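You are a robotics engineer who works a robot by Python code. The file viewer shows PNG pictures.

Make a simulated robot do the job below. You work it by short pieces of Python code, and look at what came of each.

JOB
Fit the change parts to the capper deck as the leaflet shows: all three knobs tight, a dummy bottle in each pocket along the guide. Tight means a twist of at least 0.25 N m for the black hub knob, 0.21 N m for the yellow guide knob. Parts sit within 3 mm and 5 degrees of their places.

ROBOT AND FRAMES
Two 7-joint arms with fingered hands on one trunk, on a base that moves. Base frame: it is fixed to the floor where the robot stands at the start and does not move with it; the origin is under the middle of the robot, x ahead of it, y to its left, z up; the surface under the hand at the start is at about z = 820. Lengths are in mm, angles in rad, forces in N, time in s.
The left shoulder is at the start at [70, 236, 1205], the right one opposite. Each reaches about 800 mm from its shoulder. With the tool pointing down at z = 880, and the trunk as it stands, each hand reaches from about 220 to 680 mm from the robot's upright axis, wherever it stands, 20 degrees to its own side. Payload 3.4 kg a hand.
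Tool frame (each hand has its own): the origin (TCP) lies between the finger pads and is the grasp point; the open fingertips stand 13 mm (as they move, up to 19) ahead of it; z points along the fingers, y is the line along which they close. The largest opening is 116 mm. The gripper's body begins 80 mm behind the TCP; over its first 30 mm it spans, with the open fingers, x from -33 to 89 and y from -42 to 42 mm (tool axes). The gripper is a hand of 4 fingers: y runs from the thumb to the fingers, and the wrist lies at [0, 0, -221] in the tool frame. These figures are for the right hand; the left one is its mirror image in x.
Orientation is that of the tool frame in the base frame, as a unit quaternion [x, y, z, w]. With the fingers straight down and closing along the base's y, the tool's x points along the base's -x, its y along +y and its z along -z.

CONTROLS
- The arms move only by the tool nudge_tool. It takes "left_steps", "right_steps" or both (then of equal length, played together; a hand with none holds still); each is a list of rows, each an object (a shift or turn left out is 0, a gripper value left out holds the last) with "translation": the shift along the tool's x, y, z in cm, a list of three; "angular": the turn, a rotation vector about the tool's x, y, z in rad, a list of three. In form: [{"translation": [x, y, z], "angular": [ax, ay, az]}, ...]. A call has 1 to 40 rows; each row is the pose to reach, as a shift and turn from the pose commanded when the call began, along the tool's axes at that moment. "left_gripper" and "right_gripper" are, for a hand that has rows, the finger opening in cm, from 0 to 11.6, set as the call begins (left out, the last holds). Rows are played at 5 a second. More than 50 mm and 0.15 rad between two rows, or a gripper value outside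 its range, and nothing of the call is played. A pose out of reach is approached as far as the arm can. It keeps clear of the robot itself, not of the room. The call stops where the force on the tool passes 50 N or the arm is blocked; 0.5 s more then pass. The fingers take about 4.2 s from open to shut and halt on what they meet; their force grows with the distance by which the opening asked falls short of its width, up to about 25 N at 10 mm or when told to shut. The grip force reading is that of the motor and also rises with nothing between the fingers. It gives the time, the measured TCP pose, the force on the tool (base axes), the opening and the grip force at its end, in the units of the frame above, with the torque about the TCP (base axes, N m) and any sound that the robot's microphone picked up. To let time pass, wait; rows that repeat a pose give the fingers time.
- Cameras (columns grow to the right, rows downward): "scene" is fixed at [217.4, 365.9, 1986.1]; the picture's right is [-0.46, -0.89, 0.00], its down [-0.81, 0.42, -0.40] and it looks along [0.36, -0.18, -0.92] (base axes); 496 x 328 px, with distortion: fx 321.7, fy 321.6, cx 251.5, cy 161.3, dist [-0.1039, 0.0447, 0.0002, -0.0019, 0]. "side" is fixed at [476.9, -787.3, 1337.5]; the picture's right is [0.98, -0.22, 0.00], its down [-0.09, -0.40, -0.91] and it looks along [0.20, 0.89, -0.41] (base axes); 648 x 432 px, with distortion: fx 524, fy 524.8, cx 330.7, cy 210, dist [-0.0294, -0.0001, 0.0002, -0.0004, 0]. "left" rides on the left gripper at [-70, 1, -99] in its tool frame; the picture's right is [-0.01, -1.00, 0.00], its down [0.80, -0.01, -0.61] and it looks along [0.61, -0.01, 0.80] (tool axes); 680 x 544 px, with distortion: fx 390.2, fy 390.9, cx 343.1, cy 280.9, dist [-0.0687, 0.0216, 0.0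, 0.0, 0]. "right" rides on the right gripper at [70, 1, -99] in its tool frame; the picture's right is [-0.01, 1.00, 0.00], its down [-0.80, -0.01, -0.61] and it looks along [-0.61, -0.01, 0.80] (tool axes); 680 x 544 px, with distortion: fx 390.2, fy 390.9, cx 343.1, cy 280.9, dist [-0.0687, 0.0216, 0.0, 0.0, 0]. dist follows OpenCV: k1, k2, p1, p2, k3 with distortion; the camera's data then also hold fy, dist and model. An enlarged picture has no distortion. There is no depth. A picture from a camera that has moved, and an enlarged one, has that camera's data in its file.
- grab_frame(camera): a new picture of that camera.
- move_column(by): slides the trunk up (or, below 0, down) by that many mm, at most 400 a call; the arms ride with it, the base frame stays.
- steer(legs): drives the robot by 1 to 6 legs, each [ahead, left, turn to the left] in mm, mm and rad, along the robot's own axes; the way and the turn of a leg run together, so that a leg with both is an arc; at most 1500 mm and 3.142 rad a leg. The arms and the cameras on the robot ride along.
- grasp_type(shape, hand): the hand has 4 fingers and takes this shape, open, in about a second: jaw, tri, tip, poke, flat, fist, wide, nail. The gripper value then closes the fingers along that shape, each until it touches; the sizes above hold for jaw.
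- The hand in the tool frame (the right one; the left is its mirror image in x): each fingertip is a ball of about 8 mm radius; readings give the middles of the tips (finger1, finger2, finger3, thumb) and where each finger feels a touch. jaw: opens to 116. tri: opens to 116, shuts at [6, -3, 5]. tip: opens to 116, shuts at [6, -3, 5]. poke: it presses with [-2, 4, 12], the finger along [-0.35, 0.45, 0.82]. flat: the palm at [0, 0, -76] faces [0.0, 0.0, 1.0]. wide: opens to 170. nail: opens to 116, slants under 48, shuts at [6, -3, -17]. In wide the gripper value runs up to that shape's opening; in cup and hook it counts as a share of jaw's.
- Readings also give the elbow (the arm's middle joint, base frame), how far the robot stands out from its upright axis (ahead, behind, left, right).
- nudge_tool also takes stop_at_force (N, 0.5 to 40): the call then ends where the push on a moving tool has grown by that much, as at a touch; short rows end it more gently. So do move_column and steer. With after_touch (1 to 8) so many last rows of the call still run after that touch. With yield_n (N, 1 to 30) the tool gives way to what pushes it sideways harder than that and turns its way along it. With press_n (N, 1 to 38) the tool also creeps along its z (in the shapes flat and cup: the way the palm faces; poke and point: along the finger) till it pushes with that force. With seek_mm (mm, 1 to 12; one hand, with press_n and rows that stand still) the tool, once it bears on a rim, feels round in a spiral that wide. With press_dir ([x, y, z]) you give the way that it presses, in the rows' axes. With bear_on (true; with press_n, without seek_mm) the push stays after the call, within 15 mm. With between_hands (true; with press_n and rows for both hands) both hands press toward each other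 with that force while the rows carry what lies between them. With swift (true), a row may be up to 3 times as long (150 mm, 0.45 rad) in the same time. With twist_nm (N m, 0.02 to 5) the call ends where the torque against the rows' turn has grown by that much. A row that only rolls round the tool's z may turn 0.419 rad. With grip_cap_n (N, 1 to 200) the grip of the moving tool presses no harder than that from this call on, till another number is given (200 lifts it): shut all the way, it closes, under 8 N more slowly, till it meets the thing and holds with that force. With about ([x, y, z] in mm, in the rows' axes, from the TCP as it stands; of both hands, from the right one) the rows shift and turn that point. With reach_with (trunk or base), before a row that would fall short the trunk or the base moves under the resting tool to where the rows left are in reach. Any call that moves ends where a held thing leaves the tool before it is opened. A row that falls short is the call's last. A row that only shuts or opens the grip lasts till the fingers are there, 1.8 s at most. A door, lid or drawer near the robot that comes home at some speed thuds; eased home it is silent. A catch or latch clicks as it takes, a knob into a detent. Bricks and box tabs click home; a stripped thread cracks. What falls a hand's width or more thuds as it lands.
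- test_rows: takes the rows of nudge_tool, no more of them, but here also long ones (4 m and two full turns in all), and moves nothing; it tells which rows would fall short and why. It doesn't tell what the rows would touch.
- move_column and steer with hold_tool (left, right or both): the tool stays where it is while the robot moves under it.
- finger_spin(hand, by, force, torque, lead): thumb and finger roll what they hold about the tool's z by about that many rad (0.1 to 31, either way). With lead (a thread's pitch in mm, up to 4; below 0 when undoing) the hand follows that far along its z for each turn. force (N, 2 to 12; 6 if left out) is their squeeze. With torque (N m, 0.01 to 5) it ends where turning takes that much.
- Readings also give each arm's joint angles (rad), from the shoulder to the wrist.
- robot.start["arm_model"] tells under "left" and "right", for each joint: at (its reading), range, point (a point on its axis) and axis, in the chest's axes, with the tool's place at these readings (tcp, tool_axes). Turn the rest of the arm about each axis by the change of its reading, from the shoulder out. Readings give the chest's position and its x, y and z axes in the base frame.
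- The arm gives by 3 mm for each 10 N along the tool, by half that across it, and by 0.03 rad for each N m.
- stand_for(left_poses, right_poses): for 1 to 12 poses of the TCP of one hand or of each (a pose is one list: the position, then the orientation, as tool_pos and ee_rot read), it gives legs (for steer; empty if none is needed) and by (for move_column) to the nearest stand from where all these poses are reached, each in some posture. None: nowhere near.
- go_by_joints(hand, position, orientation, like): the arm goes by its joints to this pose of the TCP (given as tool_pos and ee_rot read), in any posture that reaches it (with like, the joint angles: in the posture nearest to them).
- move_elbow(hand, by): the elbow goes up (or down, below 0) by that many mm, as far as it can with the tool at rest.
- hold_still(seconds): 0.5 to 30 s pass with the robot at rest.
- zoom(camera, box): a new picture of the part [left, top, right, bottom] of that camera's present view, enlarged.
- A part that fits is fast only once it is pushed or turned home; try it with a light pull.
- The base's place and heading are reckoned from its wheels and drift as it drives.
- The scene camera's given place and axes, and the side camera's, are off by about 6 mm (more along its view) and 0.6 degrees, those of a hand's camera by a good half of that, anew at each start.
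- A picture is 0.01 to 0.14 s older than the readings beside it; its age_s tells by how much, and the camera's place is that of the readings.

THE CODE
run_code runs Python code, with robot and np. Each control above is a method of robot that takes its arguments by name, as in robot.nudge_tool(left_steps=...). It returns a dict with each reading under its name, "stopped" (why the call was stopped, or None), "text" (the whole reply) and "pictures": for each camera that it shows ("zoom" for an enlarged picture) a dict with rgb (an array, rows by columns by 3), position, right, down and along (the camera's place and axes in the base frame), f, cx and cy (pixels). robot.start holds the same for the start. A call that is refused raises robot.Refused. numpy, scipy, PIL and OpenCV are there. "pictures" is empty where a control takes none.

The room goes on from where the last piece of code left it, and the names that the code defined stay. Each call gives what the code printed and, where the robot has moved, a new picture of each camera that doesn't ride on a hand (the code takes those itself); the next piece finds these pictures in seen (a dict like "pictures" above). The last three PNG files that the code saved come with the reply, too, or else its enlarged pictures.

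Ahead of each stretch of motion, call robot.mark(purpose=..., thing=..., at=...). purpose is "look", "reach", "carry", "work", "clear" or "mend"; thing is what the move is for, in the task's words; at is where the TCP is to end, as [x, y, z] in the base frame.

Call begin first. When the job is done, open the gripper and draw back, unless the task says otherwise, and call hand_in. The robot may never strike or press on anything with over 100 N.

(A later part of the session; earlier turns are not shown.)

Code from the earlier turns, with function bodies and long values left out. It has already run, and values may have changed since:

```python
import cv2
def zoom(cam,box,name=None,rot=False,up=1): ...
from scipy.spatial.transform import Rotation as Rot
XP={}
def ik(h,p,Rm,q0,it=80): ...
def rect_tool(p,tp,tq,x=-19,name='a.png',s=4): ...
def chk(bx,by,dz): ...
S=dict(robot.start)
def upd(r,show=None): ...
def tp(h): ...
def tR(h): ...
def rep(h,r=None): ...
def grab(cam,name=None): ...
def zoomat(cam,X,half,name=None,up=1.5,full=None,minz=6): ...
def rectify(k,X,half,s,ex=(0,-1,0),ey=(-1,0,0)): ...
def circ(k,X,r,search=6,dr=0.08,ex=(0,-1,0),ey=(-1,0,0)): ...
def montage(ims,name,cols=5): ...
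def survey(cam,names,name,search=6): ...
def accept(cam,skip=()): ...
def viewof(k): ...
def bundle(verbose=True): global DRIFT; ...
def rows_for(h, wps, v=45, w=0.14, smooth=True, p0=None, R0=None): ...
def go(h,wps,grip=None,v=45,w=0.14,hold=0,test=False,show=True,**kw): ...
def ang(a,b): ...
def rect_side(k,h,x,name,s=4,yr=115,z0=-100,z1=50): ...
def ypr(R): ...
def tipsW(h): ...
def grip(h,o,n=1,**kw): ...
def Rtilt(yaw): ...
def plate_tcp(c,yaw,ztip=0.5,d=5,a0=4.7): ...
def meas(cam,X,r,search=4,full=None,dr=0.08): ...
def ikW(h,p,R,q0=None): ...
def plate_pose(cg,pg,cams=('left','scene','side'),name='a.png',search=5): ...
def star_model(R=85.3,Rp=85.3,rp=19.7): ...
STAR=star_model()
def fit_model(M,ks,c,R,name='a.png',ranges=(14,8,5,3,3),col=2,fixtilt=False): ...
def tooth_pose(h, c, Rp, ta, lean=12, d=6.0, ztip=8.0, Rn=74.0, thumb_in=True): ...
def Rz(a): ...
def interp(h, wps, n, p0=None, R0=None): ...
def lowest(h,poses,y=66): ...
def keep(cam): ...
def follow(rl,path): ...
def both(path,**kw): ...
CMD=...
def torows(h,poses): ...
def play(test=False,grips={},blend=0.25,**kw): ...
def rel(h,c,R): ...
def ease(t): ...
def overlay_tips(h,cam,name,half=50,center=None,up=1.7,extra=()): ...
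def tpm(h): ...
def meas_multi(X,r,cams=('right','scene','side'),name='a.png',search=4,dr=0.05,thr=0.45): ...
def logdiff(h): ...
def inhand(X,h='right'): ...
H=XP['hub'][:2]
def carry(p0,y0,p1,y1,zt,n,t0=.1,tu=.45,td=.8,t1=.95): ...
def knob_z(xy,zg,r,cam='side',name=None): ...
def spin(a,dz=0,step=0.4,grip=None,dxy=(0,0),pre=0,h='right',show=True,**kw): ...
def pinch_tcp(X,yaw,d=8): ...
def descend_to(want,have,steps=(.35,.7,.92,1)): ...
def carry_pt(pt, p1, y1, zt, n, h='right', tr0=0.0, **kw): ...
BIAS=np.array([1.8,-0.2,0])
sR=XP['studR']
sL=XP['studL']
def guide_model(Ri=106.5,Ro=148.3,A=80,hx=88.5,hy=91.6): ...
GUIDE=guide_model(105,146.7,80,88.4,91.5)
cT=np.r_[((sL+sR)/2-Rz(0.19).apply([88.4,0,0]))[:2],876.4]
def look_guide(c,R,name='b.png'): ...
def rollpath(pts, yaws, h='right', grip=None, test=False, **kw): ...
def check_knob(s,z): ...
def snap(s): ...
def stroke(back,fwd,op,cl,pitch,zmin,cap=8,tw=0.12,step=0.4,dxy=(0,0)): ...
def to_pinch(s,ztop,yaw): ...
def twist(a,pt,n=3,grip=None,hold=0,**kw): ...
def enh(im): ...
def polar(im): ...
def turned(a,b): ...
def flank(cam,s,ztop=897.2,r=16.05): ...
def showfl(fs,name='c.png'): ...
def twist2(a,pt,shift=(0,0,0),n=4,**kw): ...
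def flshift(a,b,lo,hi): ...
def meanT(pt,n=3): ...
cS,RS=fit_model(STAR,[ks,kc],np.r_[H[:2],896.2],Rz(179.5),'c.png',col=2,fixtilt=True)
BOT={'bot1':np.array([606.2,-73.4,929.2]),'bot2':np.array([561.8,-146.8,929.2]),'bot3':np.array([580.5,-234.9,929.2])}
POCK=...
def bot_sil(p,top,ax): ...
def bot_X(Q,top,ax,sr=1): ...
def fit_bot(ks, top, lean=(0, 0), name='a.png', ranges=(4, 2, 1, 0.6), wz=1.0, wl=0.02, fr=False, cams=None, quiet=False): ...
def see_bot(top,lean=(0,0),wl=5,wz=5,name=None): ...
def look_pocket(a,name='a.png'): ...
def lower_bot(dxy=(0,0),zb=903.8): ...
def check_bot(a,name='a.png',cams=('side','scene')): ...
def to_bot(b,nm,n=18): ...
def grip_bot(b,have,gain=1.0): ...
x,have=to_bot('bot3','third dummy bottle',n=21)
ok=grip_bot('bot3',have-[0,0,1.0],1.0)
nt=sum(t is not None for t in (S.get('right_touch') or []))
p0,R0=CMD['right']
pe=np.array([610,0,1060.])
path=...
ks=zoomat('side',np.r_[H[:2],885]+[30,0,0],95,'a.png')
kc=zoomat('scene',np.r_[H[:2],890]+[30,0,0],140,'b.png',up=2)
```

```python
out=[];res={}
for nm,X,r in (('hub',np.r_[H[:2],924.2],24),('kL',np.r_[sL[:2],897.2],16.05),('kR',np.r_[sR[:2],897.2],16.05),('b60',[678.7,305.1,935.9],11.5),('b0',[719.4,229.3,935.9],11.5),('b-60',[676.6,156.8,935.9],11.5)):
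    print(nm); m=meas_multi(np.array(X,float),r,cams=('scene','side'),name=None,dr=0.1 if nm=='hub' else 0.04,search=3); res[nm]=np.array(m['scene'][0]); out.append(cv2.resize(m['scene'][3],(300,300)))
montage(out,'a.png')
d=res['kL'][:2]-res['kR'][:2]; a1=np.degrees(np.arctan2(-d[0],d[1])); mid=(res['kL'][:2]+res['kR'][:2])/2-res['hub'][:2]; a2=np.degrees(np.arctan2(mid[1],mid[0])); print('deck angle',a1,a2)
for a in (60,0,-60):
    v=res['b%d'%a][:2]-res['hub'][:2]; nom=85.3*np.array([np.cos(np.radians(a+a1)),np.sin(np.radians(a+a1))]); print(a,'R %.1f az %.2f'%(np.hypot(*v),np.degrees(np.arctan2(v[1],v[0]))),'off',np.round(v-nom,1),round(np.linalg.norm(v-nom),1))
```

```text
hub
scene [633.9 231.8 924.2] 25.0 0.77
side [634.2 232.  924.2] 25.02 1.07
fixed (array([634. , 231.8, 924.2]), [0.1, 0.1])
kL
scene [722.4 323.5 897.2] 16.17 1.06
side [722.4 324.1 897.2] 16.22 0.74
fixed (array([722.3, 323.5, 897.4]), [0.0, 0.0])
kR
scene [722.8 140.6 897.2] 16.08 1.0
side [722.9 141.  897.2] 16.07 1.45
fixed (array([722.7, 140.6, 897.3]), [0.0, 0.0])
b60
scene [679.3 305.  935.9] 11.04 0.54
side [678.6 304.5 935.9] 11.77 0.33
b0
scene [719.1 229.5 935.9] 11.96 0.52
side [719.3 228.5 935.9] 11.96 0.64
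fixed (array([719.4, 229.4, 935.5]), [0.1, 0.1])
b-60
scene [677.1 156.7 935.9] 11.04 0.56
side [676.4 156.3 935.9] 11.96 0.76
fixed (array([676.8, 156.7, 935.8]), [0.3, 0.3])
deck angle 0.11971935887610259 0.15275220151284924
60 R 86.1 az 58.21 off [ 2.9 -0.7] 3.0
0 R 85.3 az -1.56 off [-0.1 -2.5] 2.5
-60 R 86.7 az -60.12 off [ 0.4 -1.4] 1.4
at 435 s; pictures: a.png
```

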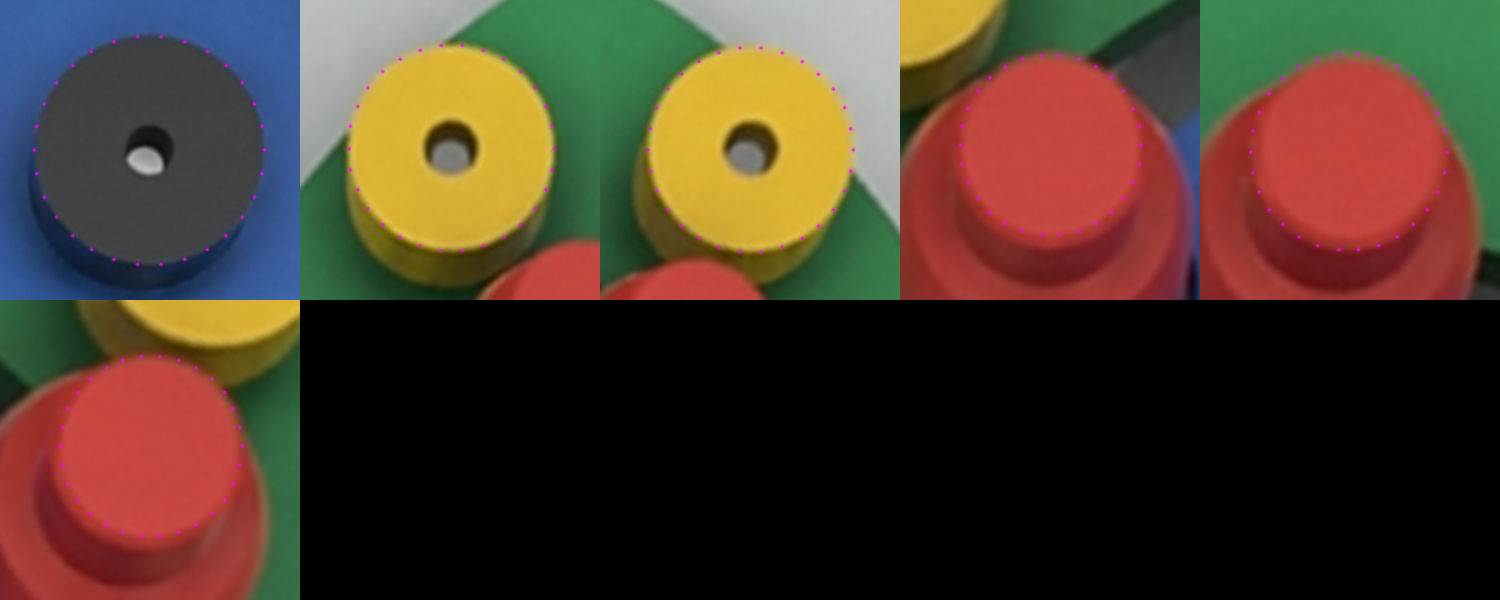

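```python
BOT['p0']=np.array([719.3,229.35,936.7]); BOT['p60']=np.array([678.8,305.0,936.7])
p0,R0=CMD['right']; pg=BOT['p0']+[0,0,-21.2]+BIAS+[0,0.8,0]; ph=pg+[0,0,20]
path=carry(p0,0,ph+[0,0,22],0,p0[2],12,t0=0,tu=.3,td=.15,t1=.9); path+=[(ph+[0,0,8],path[-1][1]),(ph,path[-1][1])]
if play(right=path,test=True):
    robot.mark(purpose='mend',thing='dummy bottle in the middle pocket',at=pg.tolist())
    play(right=path)
    x,have=see_bot(BOT['p0'],name='b.png')
    mL=meas('right',np.r_[sL[:2],897.3],16.05,4,dr=.03)[0]; mR=meas('right',np.r_[sR[:2],897.3],16.05,4,dr=.03)[0]; print(mL,mR,'bottle y from knobs midpoint',x[1]-(mL[1]+mR[1])/2)
    grab('right','a.png')
```

```text
every row is in reach
right off aim [-1.7  1.2  0. ] [0.0, 0.0, -0.11]
t 437.9 right [719.4 231.2 935.5] yaw,pitch,roll [0.11, 0.0, 0.0] F [0.9, -0.6, -0.6] T [-0.01, -0.03, 0.02] open 38.6 grip 0.2
   q [1.19, 0.73, -1.272, 1.848, 1.309, -1.682, -0.515] tips [[18.6, 27.5, 4.8], [-18.5, 27.6, 5.2], [-19.6, -27.9, 4.4], [18.3, -26.5, 5.2]]
   | right joints allow a turn about the tool's z of: [3.665, -2.443]
top [718.3 229.1 936.8] bottom [718.3 229.1] lean [-0. -0.] r 18.95 n [166] med mm 0.20
top in hand [-1.  -1.3 -1.3] bottom in hand [ -1.   -1.3 102.7]
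[720.9 323.9 897.3] [721.2 139.9 897.3] bottle y from knobs midpoint -2.76855161826154
at 438 s; pictures: scene, side, b.png, a.png
```

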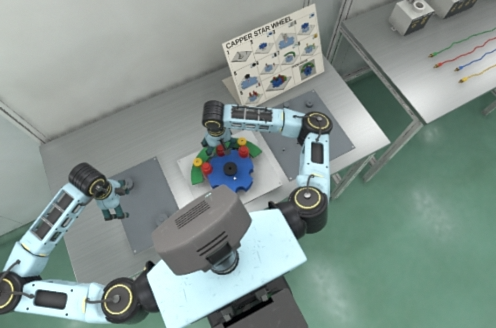

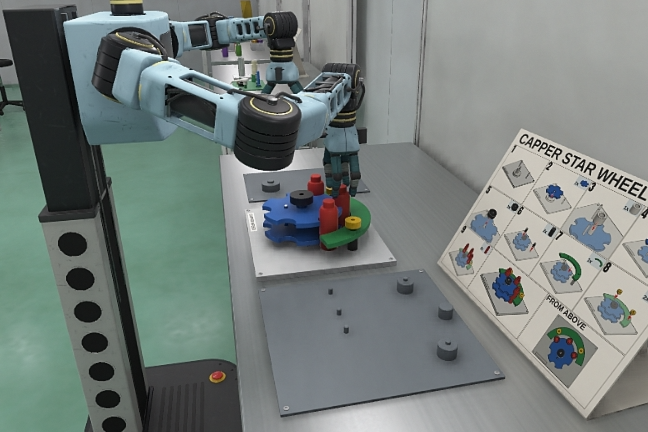

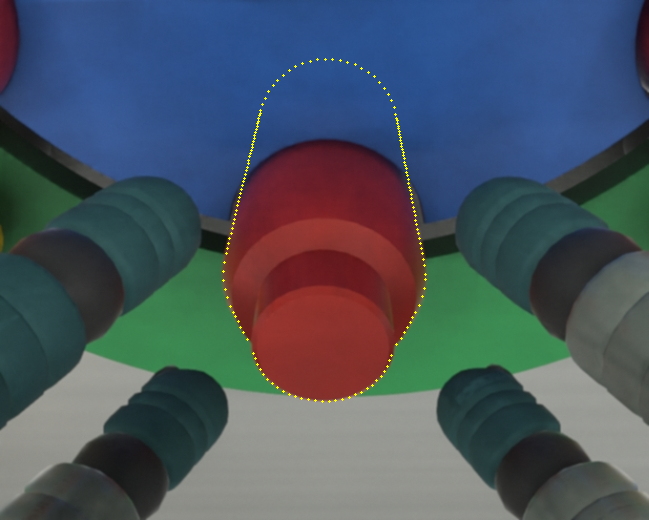

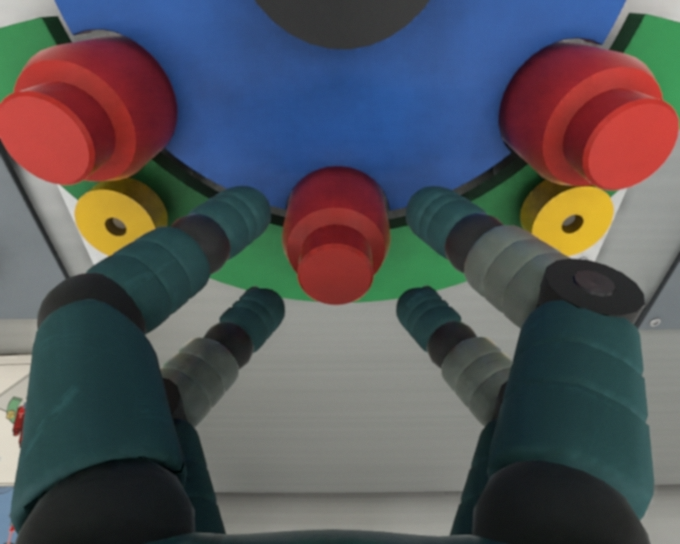

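```python
def rel0():
    x,_=see_bot(tp('right')-BIAS+[0,-0.7,21],wz=.3,name='b.png')
    kr=keep('right'); c,Rr=fit_model(STAR,[kr],cS-[1.3,0,0],RS,'a.png',col=2,fixtilt=True); az=np.arctan2(*Rr.apply([-1,0,0])[1::-1])
    pk=c+85.3*np.array([np.cos(az),np.sin(az),0]); print('bottle from pocket centre',x[:2]-pk[:2]); return x,pk
descend_to([0,-1.4,-21],have,steps=(.45,.85,1))
play(right=[tuple(CMD['right'])],grips={'right':5},grip_cap_n=12,blend=0)
p0,R0=CMD['right']; R1=Rot.from_rotvec([np.radians(0.5),0,0])*R0
play(right=[(p0+[0,0.3,2],R0),(p0+[0,1.0,3.5],R1)],blend=0)
rel0(); check_bot(0,name='c.png');
```

```text
right off aim [ 0.3 -0.9 -0.6] [0.0, 0.0, -0.09]
t 438.9 right [722.  229.5 915.2] yaw,pitch,roll [0.11, 0.0, 0.0] F [-0.1, 0.1, 0.1] T [-0.01, -0.02, -0.02] open 38.6 grip 0.0
   q [1.159, 0.724, -1.292, 1.826, 1.274, -1.644, -0.531] tips [[18.6, 27.5, 4.8], [-18.5, 27.6, 5.2], [-19.6, -27.9, 4.4], [18.3, -26.5, 5.2]]
   | right joints allow a turn about the tool's z of: [3.665, -2.443]
right off aim [ 0.3 -0.5 -0.8] [0.0, 0.0, -0.06]
t 440.2 right [722.1 229.6 914.8] yaw,pitch,roll [0.11, 0.0, 0.0] F [0.1, -1.1, -0.7] T [0.01, -0.02, 0.0] open 20.0 grip 8.3
   q [1.159, 0.724, -1.292, 1.826, 1.274, -1.642, -0.531] tips [[19.1, 17.2, 3.1], [-19.2, 16.6, 4.4], [-18.7, -15.7, 4.0], [18.6, -16.1, 2.5]]
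   | left_mean force: [0.06, -0.15, 0.06]
   | right_mean force: [-0.11, -0.08, 0.12]
   | right_touch: [[14.1, 13.0, 4.3], [-14.5, 12.6, 4.6], [-13.1, -12.1, 3.8], [15.1, -11.9, 3.8]]
   | right joints allow a turn about the tool's z of: [3.665, -2.443]
right off aim [ 0.5  0.4 -1. ] [0.16, -0.11, -0.06]
t 441.0 right [722.3 231.5 918.1] yaw,pitch,roll [0.11, -0.11, -0.34] F [0.3, -0.5, -0.6] T [-0.02, -0.02, 0.0] open 20.0 grip 7.9
   q [1.161, 0.728, -1.285, 1.834, 1.278, -1.644, -0.525] tips [[19.1, 17.2, 3.1], [-19.2, 16.6, 4.4], [-18.8, -15.3, 4.3], [18.6, -16.1, 2.5]]
   | right_touch: [[14.4, 12.9, 3.9], [-13.4, 12.2, 3.3], [-13.6, -12.6, 3.6], [13.6, -11.3, 3.8]]
   | right joints allow a turn about the tool's z of: [3.665, -2.443]
top [718.9 231.3 943.6] bottom [718.9 231.2] lean [ 0. -0.] r 18.95 n [132] med mm 0.10
top in hand [  0.6   0.1 -24.1] bottom in hand [ 0.8 -0.6 79.9]
centre [633.1 231.4 897.6] tilt 0.0 toward 163 angle 178.8 n [94] med px 0.53
bottle from pocket centre [0.6 1.6]
top [720.7 231.4 941.1] bottom [718.5 230.2] lean [-2.1 -1.2] r 18.95 n [89, 28] med mm 0.13
at 441 s; pictures: scene, side, b.png, a.png, c.png
```

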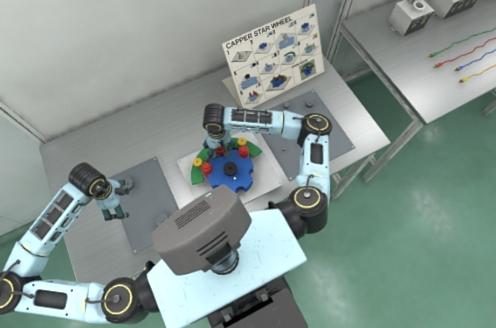

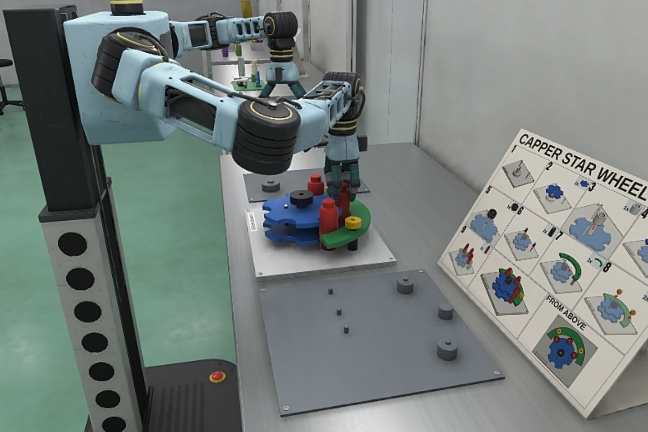

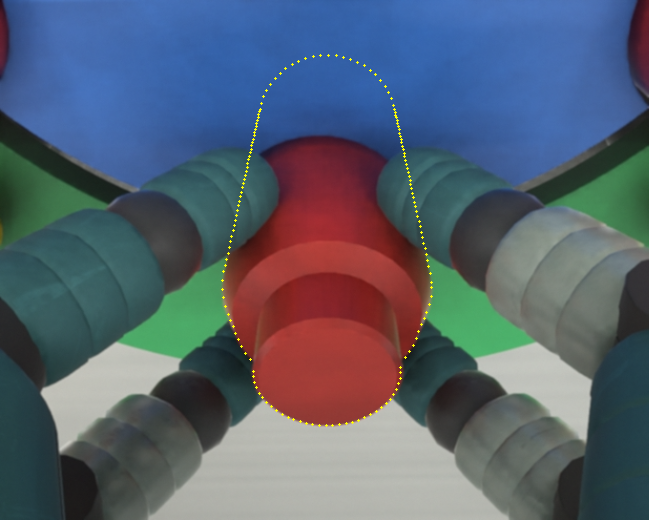

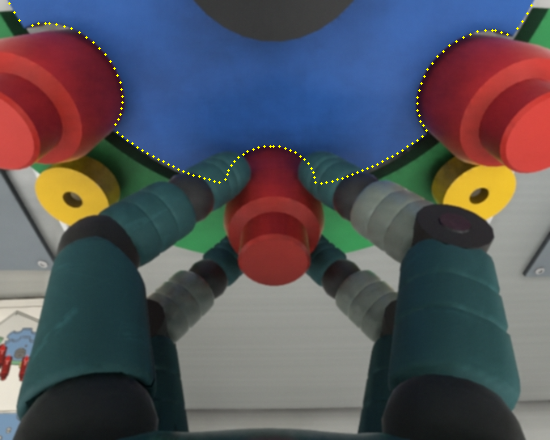

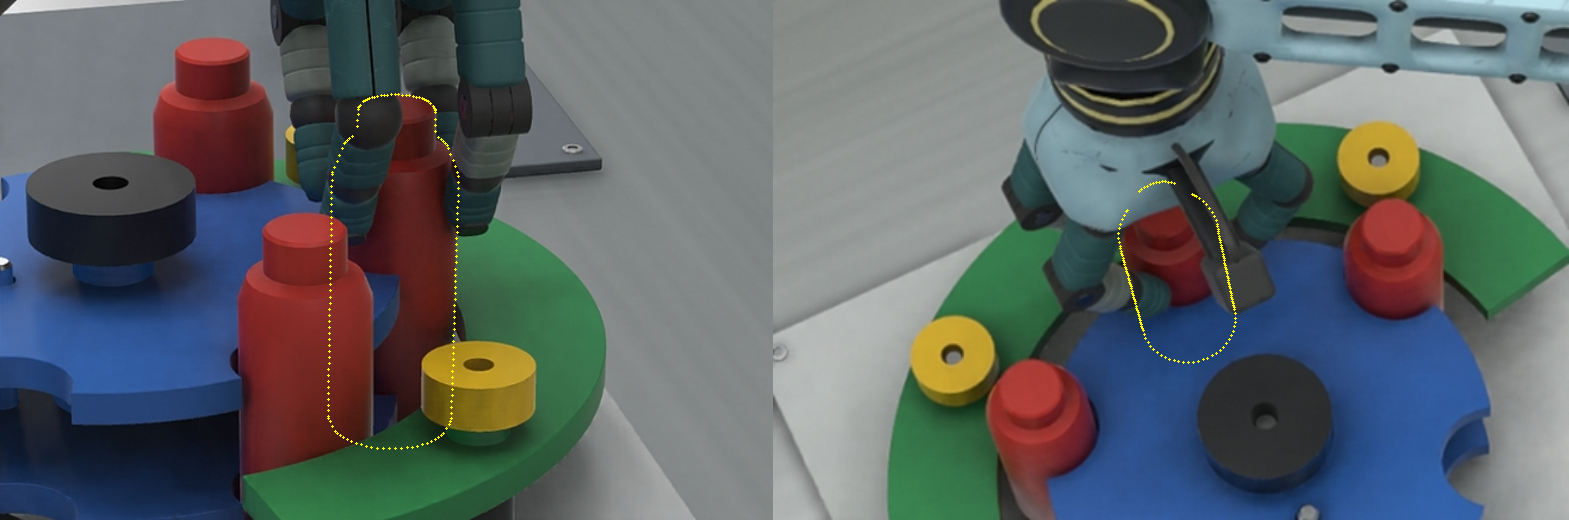

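```python
p0,R0=CMD['right']; R1=Rot.from_rotvec([np.radians(0.4),0,0])*R0; p1=p0+[-0.9,-0.1,0]
r=play(right=[(p1,R1)]+[(p1-[0,0,z],R1) for z in (1.2,2.4,3.6,4.8,6,7.2,8.4)],stop_at_force=3)
x=check_bot(0,name=None)
if r['stopped'] and x[2]<938.2:
    p0,R0=CMD['right']; pg=BOT['p60']+[0,0,-21.2]+BIAS+[-1.3,0.6,0]; ph=pg+[0,0,20]
    path=[(p0,R0),(p0+[0,0,10],R0),(p0+[0,0,26],R0),(p0+[0,0,40],R0)]+carry(p0+[0,0,43],0,ph+[0,0,16],0,964,8,t0=.0,tu=.25,td=.7,t1=.9)
    path+=[(ph+[0,0,5],path[-1][1]),(ph,path[-1][1])]
    robot.mark(purpose='mend',thing='dummy bottle in the far pocket',at=pg.tolist())
    play(right=path,grips={'right':38})
    check_bot(0,name='c.png')
    x,have=see_bot(BOT['p60'],name='b.png'); grab('right','a.png')
```

```text
STOPPED: stopped in row 8 (right hand): the force on the tool changed by as much as was asked; the commanded pose now lies on the row's line, as far along as the tool got
right off aim [-0.8 -0.5  2. ] [0.1, -0.23, -0.07]
t 443.3 right [720.1 230.5 912.7] yaw,pitch,roll [0.12, -0.23, -0.8] F [-0.3, -0.4, 1.4] T [0.01, -0.01, -0.02] open 20.6 grip 11.1
   q [1.148, 0.733, -1.286, 1.838, 1.271, -1.627, -0.529] tips [[18.9, 16.7, 4.8], [-19.2, 14.5, 3.6], [-18.8, -15.3, 4.3], [18.6, -16.1, 2.5]]
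   | right_touch: [[13.4, 12.8, 4.3], [-13.8, 11.7, 2.7], [-14.1, -11.4, 4.7], [15.1, -12.0, 3.3]]
   | right joints allow a turn about the tool's z of: [3.665, -2.443]
   | stopped in row 8 (right hand): the force on the tool changed by as much as was asked; the commanded pose now lies on the row's line, as far along as the tool got
top [719.5 231.7 936.7] bottom [718.4 231.3] lean [-1.1 -0.4] r 18.95 n [82, 25] med mm 0.15
right off aim [0.9 0.8 0.1] [0.23, 0.23, 0.0]
t 447.2 right [680.2 306.2 935.6] yaw,pitch,roll [0.0, 0.23, 0.23] F [0.5, 0.6, 0.1] T [-0.02, -0.02, 0.04] open 39.3 grip 0.0
   q [1.178, 0.541, -1.3, 1.906, 1.271, -1.737, -0.283] tips [[18.9, 26.7, 3.8], [-19.0, 26.5, 4.6], [-19.0, -27.2, 4.5], [18.0, -27.1, 4.0]]
   | right joints allow a turn about the tool's z of: [3.316, -2.618]
top [719.  231.6 936.7] bottom [718.4 231.8] lean [-0.6  0.2] r 18.95 n [148, 86] med mm 0.15
top [677.4 304.4 936.7] bottom [677.4 304.4] lean [-0.  0.] r 18.95 n [181] med mm 0.08
top in hand [ 0.2 -1.1 -1.3] bottom in hand [ -0.2  -0.7 102.7]
at 447 s; pictures: scene, side, c.png, b.png, a.png
```

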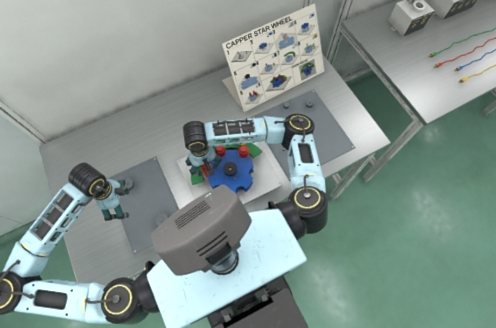

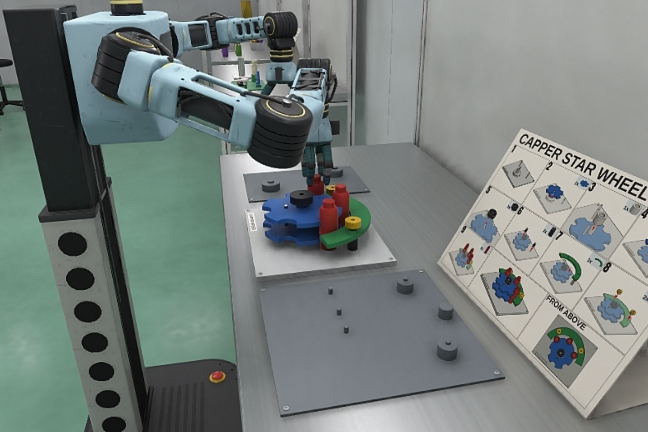

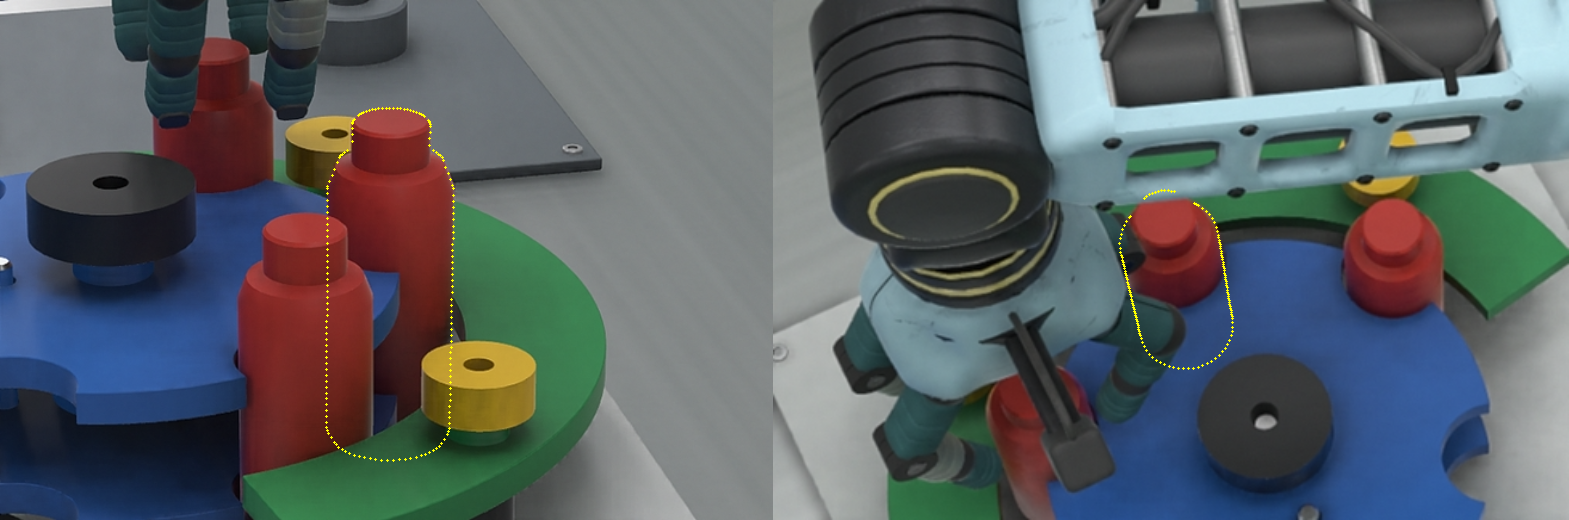

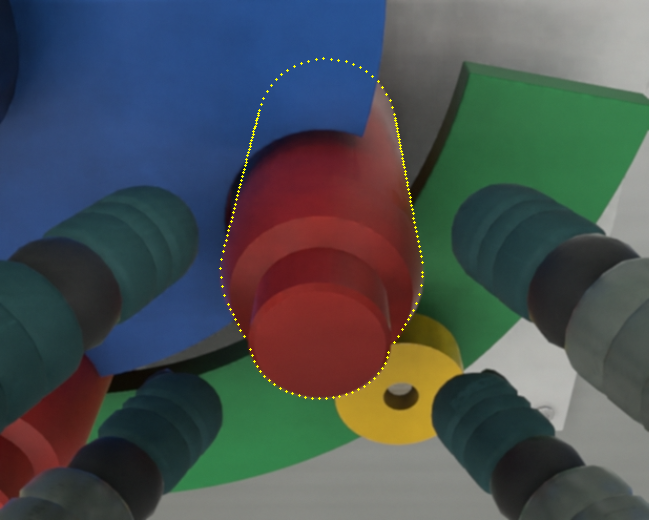

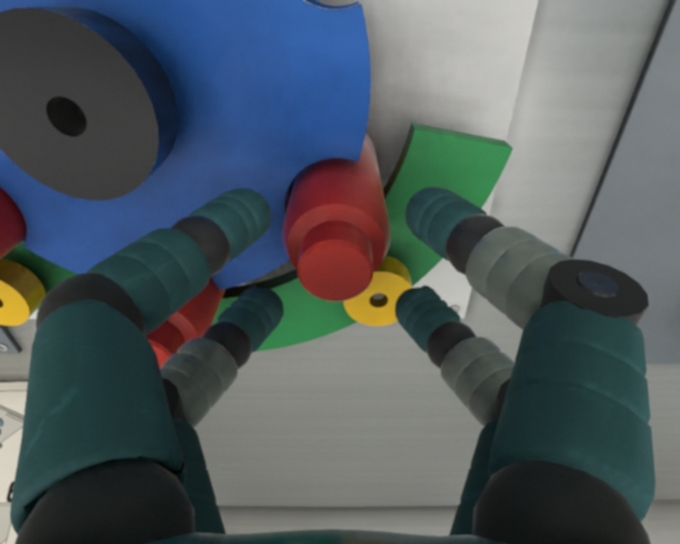

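```python
ks=zoomat('side',np.r_[H[:2],885]+[0,0,0],75); kc=zoomat('scene',np.r_[H[:2],890],110)
c1,R1_=fit_model(STAR,[ks,kc],cS,RS,'a.png',col=2,fixtilt=True)
knob_z(H[:2],924.2,25.0)
zoomat('side',np.r_[H[:2],905]+[-8,0,0],24,'b.png',minz=16)
print({k:np.round(v,1).tolist() for k,v in XP.items()})
```

```text
centre [634.5 231.6 896. ] tilt 0.0 toward 132 angle 179.9 n [146, 162] med px 0.27
side knob top [634.09, 231.65, 924.33] r 24.97 score 1.01
{'plateA_c': [598.1, 527.1, 855.7], 'plateA_p': [567.3, 512.6, 855.7], 'plateB_c': [787.9, 597.9, 855.7], 'plateB_p': [761.8, 619.7, 855.7], 'studL': [722.1, 323.7, 892.9], 'hubknob': [565.1, -3.5, 853.4], 'yel1': [671.8, -64.2, 846.4], 'yel2': [671.2, -234.2, 846.4], 'slv1': [553.6, -74.2, 859.2], 'slv2': [656.9, -108.0, 859.2], 'spacer': [635.9, -174.6, 855.3], 'gh1': [778.3, -21.7, 855.4], 'gh2': [779.0, -204.7, 855.4], 'bot1': [606.4, -73.3, 929.2], 'bot2': [561.9, -146.8, 929.1], 'bot3': [580.6, -234.8, 929.1], 'tr_nl': [529.0, 32.4, 826.9], 'tr_nr': [529.9, -260.5, 826.9], 'tr_fl': [830.9, 33.3, 826.9], 'tr_fr': [831.7, -259.2, 826.9], 'dk_nr': [528.8, 80.5, 833.5], 'dk_fr': [785.8, 81.2, 833.5], 'dk_fl': [784.9, 383.5, 833.5], 'dk_nl': [527.6, 382.6, 833.4], 'studR': [722.7, 140.7, 892.8], 'hub': [634.0, 231.7, 914.9], 'pin': [600.1, 231.6, 902.6], 'pt_nr': [542.3, 465.6, 826.9], 'pt_fr': [844.8, 466.9, 826.9], 'pt_nl': [541.6, 658.4, 826.9]}
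at 447 s; pictures: a.png, b.png
```

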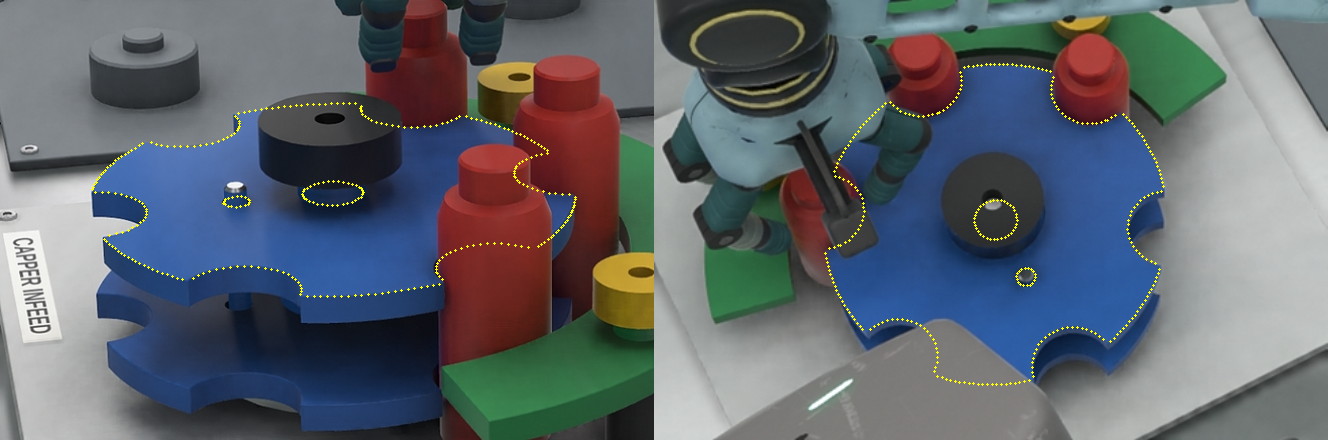

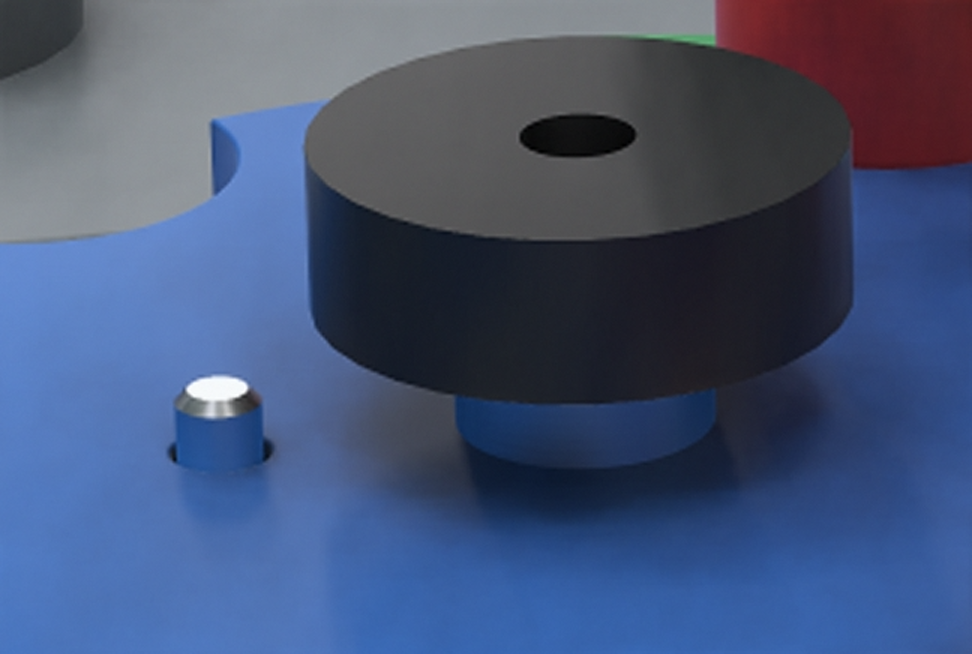

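```python
descend_to([-0.8,-0.9,-20.5],have,steps=(.45,.85,1))
play(right=[tuple(CMD['right'])],grips={'right':5},grip_cap_n=12,blend=0)
p0,R0=CMD['right']; R1=Rot.from_rotvec(np.radians(0.6)*np.array([0.5,0.87,0]))*R0
play(right=[(p0+[-0.4,0,2],R0),(p0+[-1.3,0,3.5],R1)],blend=0)
x=check_bot(60,name='c.png'); x=check_bot(60,name='b.png',cams=('side','right'))
```

```text
right off aim [-0.3  0.8  1.4] [0.17, 0.17, 0.0]
t 448.4 right [678.2 306.1 917.7] yaw,pitch,roll [0.0, 0.23, 0.23] F [1.2, -0.6, 0.1] T [-0.02, -0.01, 0.02] open 39.3 grip 0.2
   q [1.148, 0.546, -1.323, 1.901, 1.234, -1.703, -0.288] tips [[18.9, 26.7, 3.8], [-19.0, 26.5, 4.6], [-19.0, -27.2, 4.5], [18.0, -27.1, 4.0]]
   | right joints allow a turn about the tool's z of: [3.491, -2.618]
right off aim [-0.2  2.   0.6] [0.13, 0.13, 0.0]
t 449.6 right [678.2 307.5 917.3] yaw,pitch,roll [0.0, 0.23, 0.23] F [0.1, 0.6, -0.5] T [0.01, 0.03, -0.01] open 16.4 grip 11.9
   q [1.147, 0.545, -1.325, 1.902, 1.234, -1.702, -0.288] tips [[19.1, 16.4, 3.7], [-18.6, 15.3, 4.5], [-19.0, -16.1, 5.0], [18.8, -15.4, 3.8]]
   | left_mean force: [-0.03, -0.16, 0.23]
   | right_mean force: [0.0, -0.34, 0.15]
   | right_touch: [[14.8, 12.7, 4.2], [-15.1, 12.0, 4.6], [-15.5, -11.5, 4.5], [15.3, -11.5, 4.2]]
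   | right joints allow a turn about the tool's z of: [3.491, -2.618]
right off aim [-1.5  0.3 -0.4] [-0.14, -0.28, -0.12]
t 450.4 right [675.6 305.8 919.8] yaw,pitch,roll [0.11, 0.34, -0.34] F [0.3, 0.3, -0.7] T [0.0, 0.0, 0.0] open 17.7 grip 12.4
   q [1.147, 0.553, -1.316, 1.911, 1.244, -1.702, -0.286] tips [[19.1, 16.4, 3.7], [-18.6, 15.3, 4.5], [-19.0, -16.1, 5.0], [19.1, -13.6, 3.7]]
   | right_touch: [[14.7, 12.2, 5.0], [-14.6, 12.3, 3.8], [-15.6, -11.6, 4.9], [14.5, -11.1, 3.4]]
   | right joints allow a turn about the tool's z of: [3.316, -2.618]
top [675.7 306.8 939.7] bottom [675.7 305.7] lean [ 0.  -1.1] r 18.95 n [36, 57] med mm 0.10
top [675.7 307.  939.4] bottom [675.8 306.9] lean [ 0.1 -0.1] r 18.95 n [40, 126] med mm 0.18
at 450 s; pictures: scene, side, c.png, b.png
```

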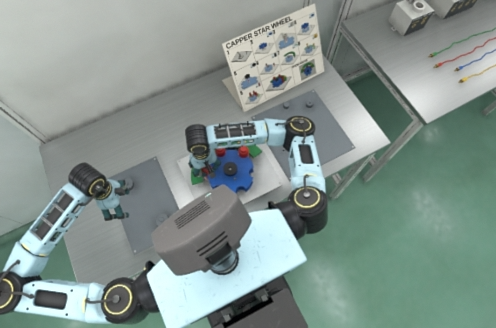

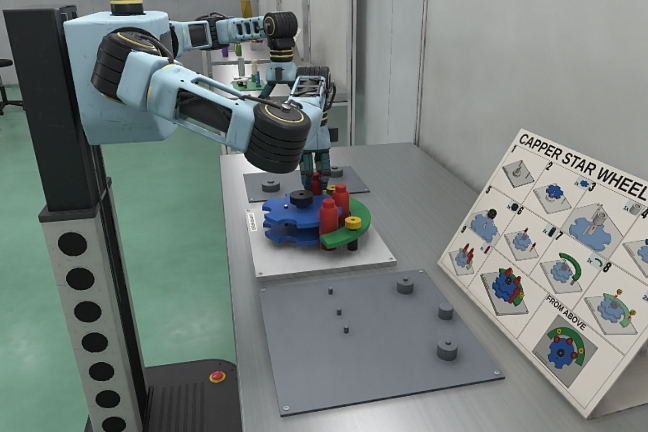

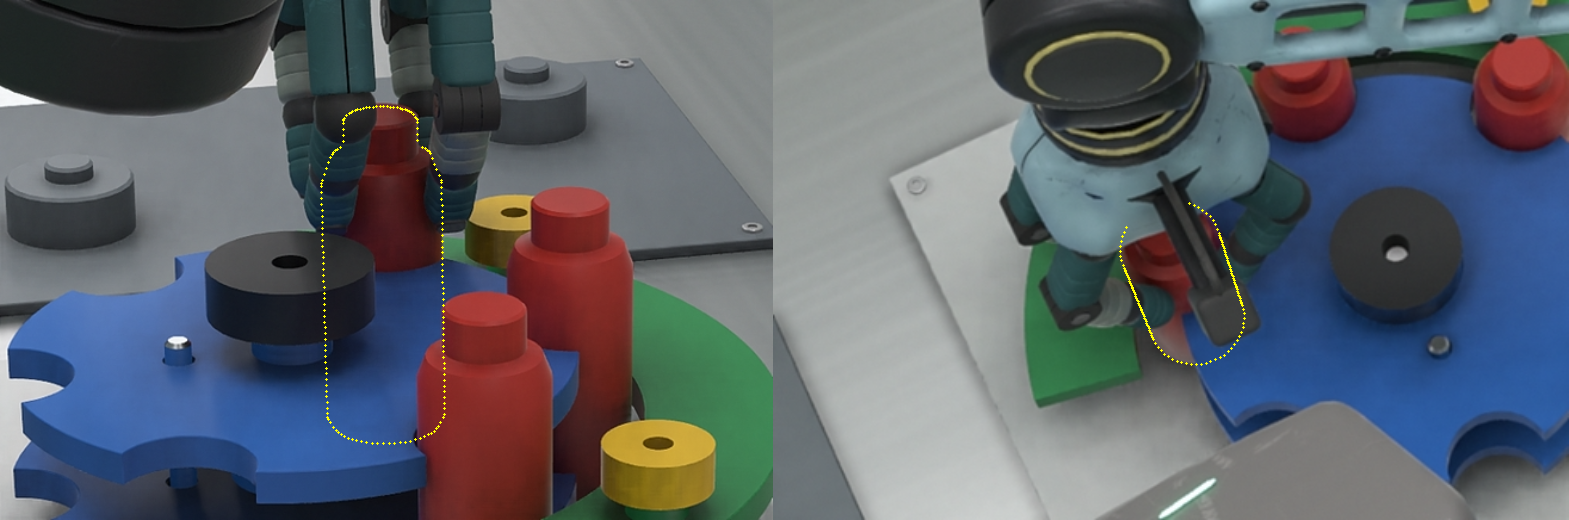

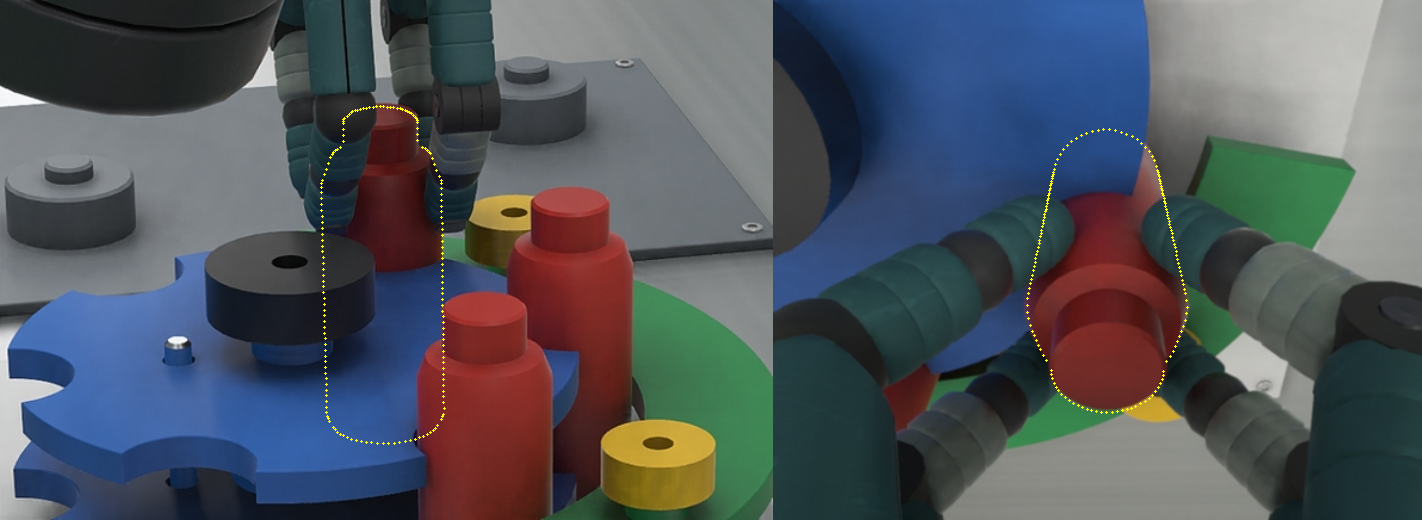

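```python
p0,R1=CMD['right']; p1=p0+[0.4,-0.5,0]
r=play(right=[(p1-[0,0,z],R1) for z in (.8,2,3.2,4.4,5.6,6.8,8)],stop_at_force=3)
x=check_bot(60,name=None)
if x[2]<938.2:
    p0,R0=CMD['right']; pe=np.array([560,0,1070.])
    path=[(p0,R0),(p0+[0,0,10],R0),(p0+[0,0,26],R0),(p0+[0,0,46],R0)]+carry(p0+[0,0,54],0,pe,0,1070,14,t0=.03,tu=.7,td=.95,t1=1.0)
    if play(right=path,test=True):
        robot.mark(purpose='clear',thing='dummy bottle in the far pocket',at=pe.tolist())
        play(right=path,grips={'right':38})
        for a in (60,0,-60):
            x=check_bot(a,name=None); d=x[:2]+x[3:5]/2-[634,231.8]; nom=85.3*np.array([np.cos(np.radians(a+.13)),np.sin(np.radians(a+.13))]); print(a,'off nominal',np.round(d-nom,1))
        ks=zoomat('side',np.r_[H[:2],885]+[30,0,0],95,'a.png'); kc=zoomat('scene',np.r_[H[:2],890]+[30,0,0],140,'b.png',up=2)
        fit_model(STAR,[ks,kc],cS,RS,None,col=2); fit_model(GUIDE,[ks,kc],cT,Rz(0),None,col=1)
        knob_z(H[:2],924.2,25.0); knob_z(sL[:2],897.3,16.05); knob_z(sR[:2],897.3,16.05)
```

```text
STOPPED: stopped in row 7 (right hand): the force on the tool changed by as much as was asked; the commanded pose now lies on the row's line, as far along as the tool got
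right off aim [-1.   0.3  2.6] [-0.26, -0.28, -0.12]
t 452.3 right [676.5 305.3 914.8] yaw,pitch,roll [0.11, 0.34, -0.46] F [0.0, -0.7, 1.6] T [-0.03, -0.01, -0.02] open 17.6 grip 12.0
   q [1.14, 0.555, -1.319, 1.904, 1.237, -1.693, -0.295] tips [[19.1, 16.4, 3.7], [-18.6, 15.3, 4.5], [-19.0, -16.1, 5.0], [18.7, -14.7, 4.2]]
   | right_touch: [[15.4, 12.5, 4.1], [-15.1, 11.6, 3.7], [-14.5, -12.7, 4.7], [15.3, -11.0, 3.9]]
   | right joints allow a turn about the tool's z of: [3.491, -2.618]
   | stopped in row 7 (right hand): the force on the tool changed by as much as was asked; the commanded pose now lies on the row's line, as far along as the tool got
top [676.9 306.2 936.7] bottom [675.7 305.6] lean [-1.2 -0.5] r 18.95 n [61, 45] med mm 0.17
every row is in reach
right off aim [-0.1  1.5  3. ] [0.0, 0.23, 0.0]
t 457.2 right [ 559.9    1.5 1073. ] yaw,pitch,roll [0.0, 0.23, 0.0] F [-0.6, -0.3, 0.4] T [0.0, 0.01, 0.01] open 38.1 grip 0.0
   q [1.354, 1.836, -1.033, 2.339, 1.845, -1.768, -1.03] tips [[19.3, 27.1, 5.7], [-19.0, 26.9, 4.8], [-19.0, -27.4, 4.9], [17.3, -27.8, 4.7]]
   | right joints allow a turn about the tool's z of: [4.014, -1.92]
top [676.6 305.8 936.7] bottom [676.8 305.9] lean [0.2 0.1] r 18.95 n [153, 159] med mm 0.15
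60 off nominal [0.2 0.1]
top [719.  231.9 936.7] bottom [718.4 231.3] lean [-0.7 -0.6] r 18.95 n [144, 141] med mm 0.14
0 off nominal [-0.6 -0.4]
top [676.6 157.  936.6] bottom [676.9 157.4] lean [0.3 0.4] r 18.95 n [202, 145] med mm 0.11
-60 off nominal [-0.  -0.8]
centre [634.4 231.6 896.1] tilt 0.1 toward 113 angle -179.9 n [161, 206] med px 0.25
centre [634.3 232.1 876.4] tilt 0.1 toward -68 angle -1.2 n [98, 154] med px 0.19
side knob top [634.14, 231.64, 924.35] r 25.02 score 1.1
side knob top [722.21, 323.68, 897.4] r 16.12 score 0.74
side knob top [722.79, 140.69, 897.33] r 16.07 score 1.51
at 457 s; pictures: scene, side, a.png, b.png
```

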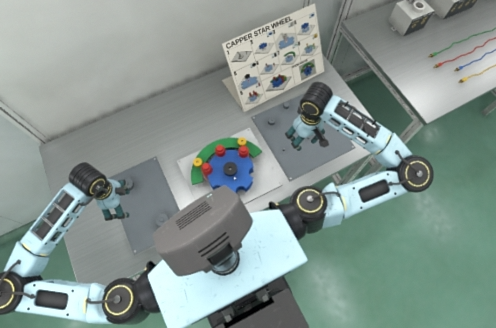

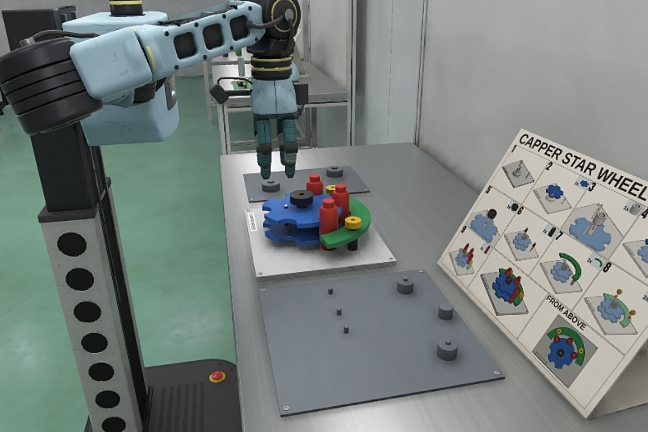

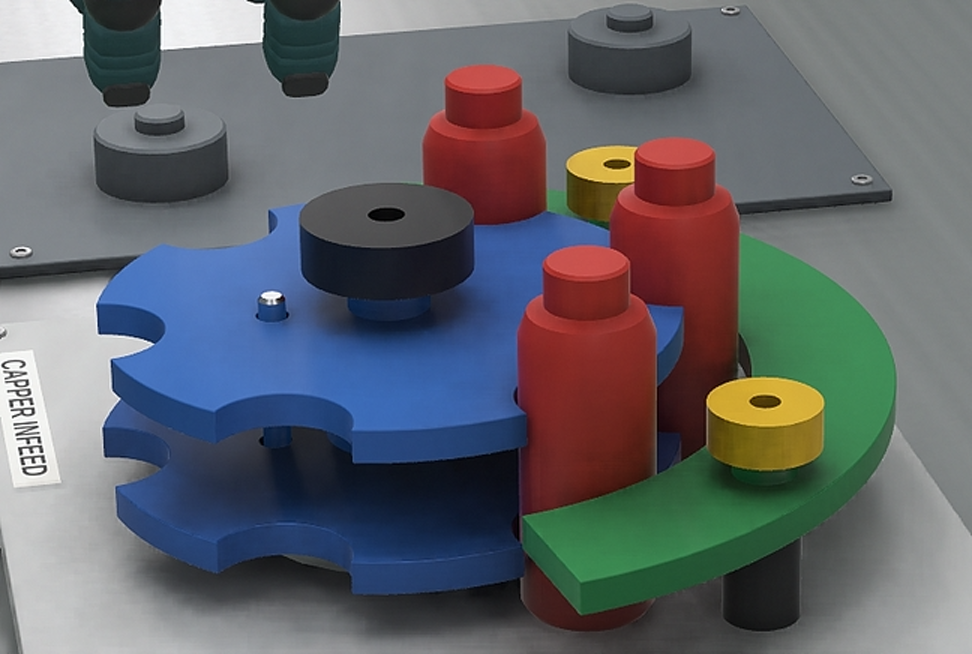

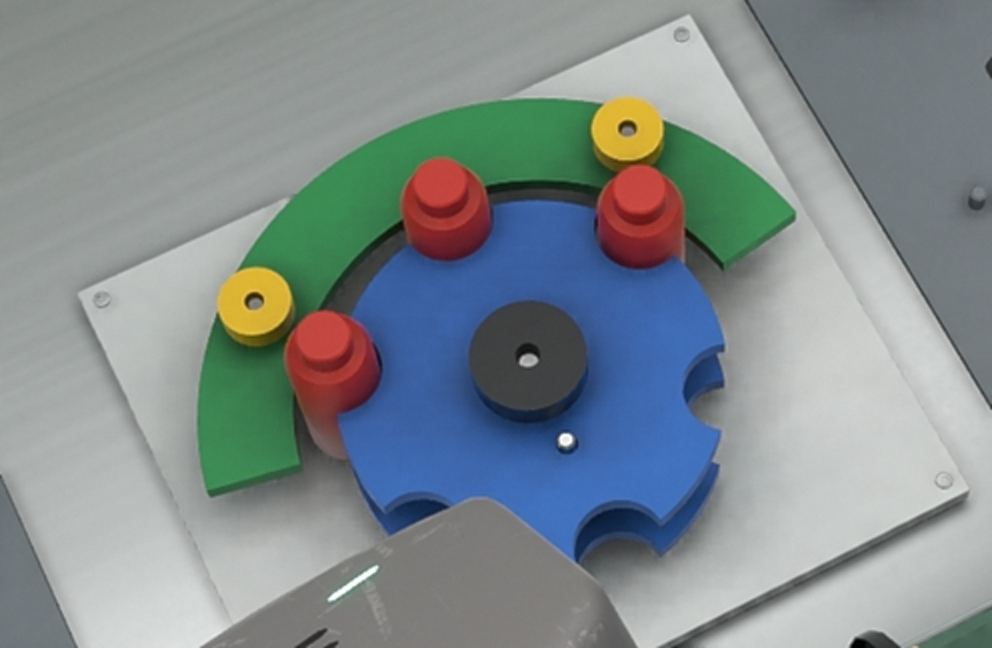

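Request:
hand_in()

```text
Handed in.
```

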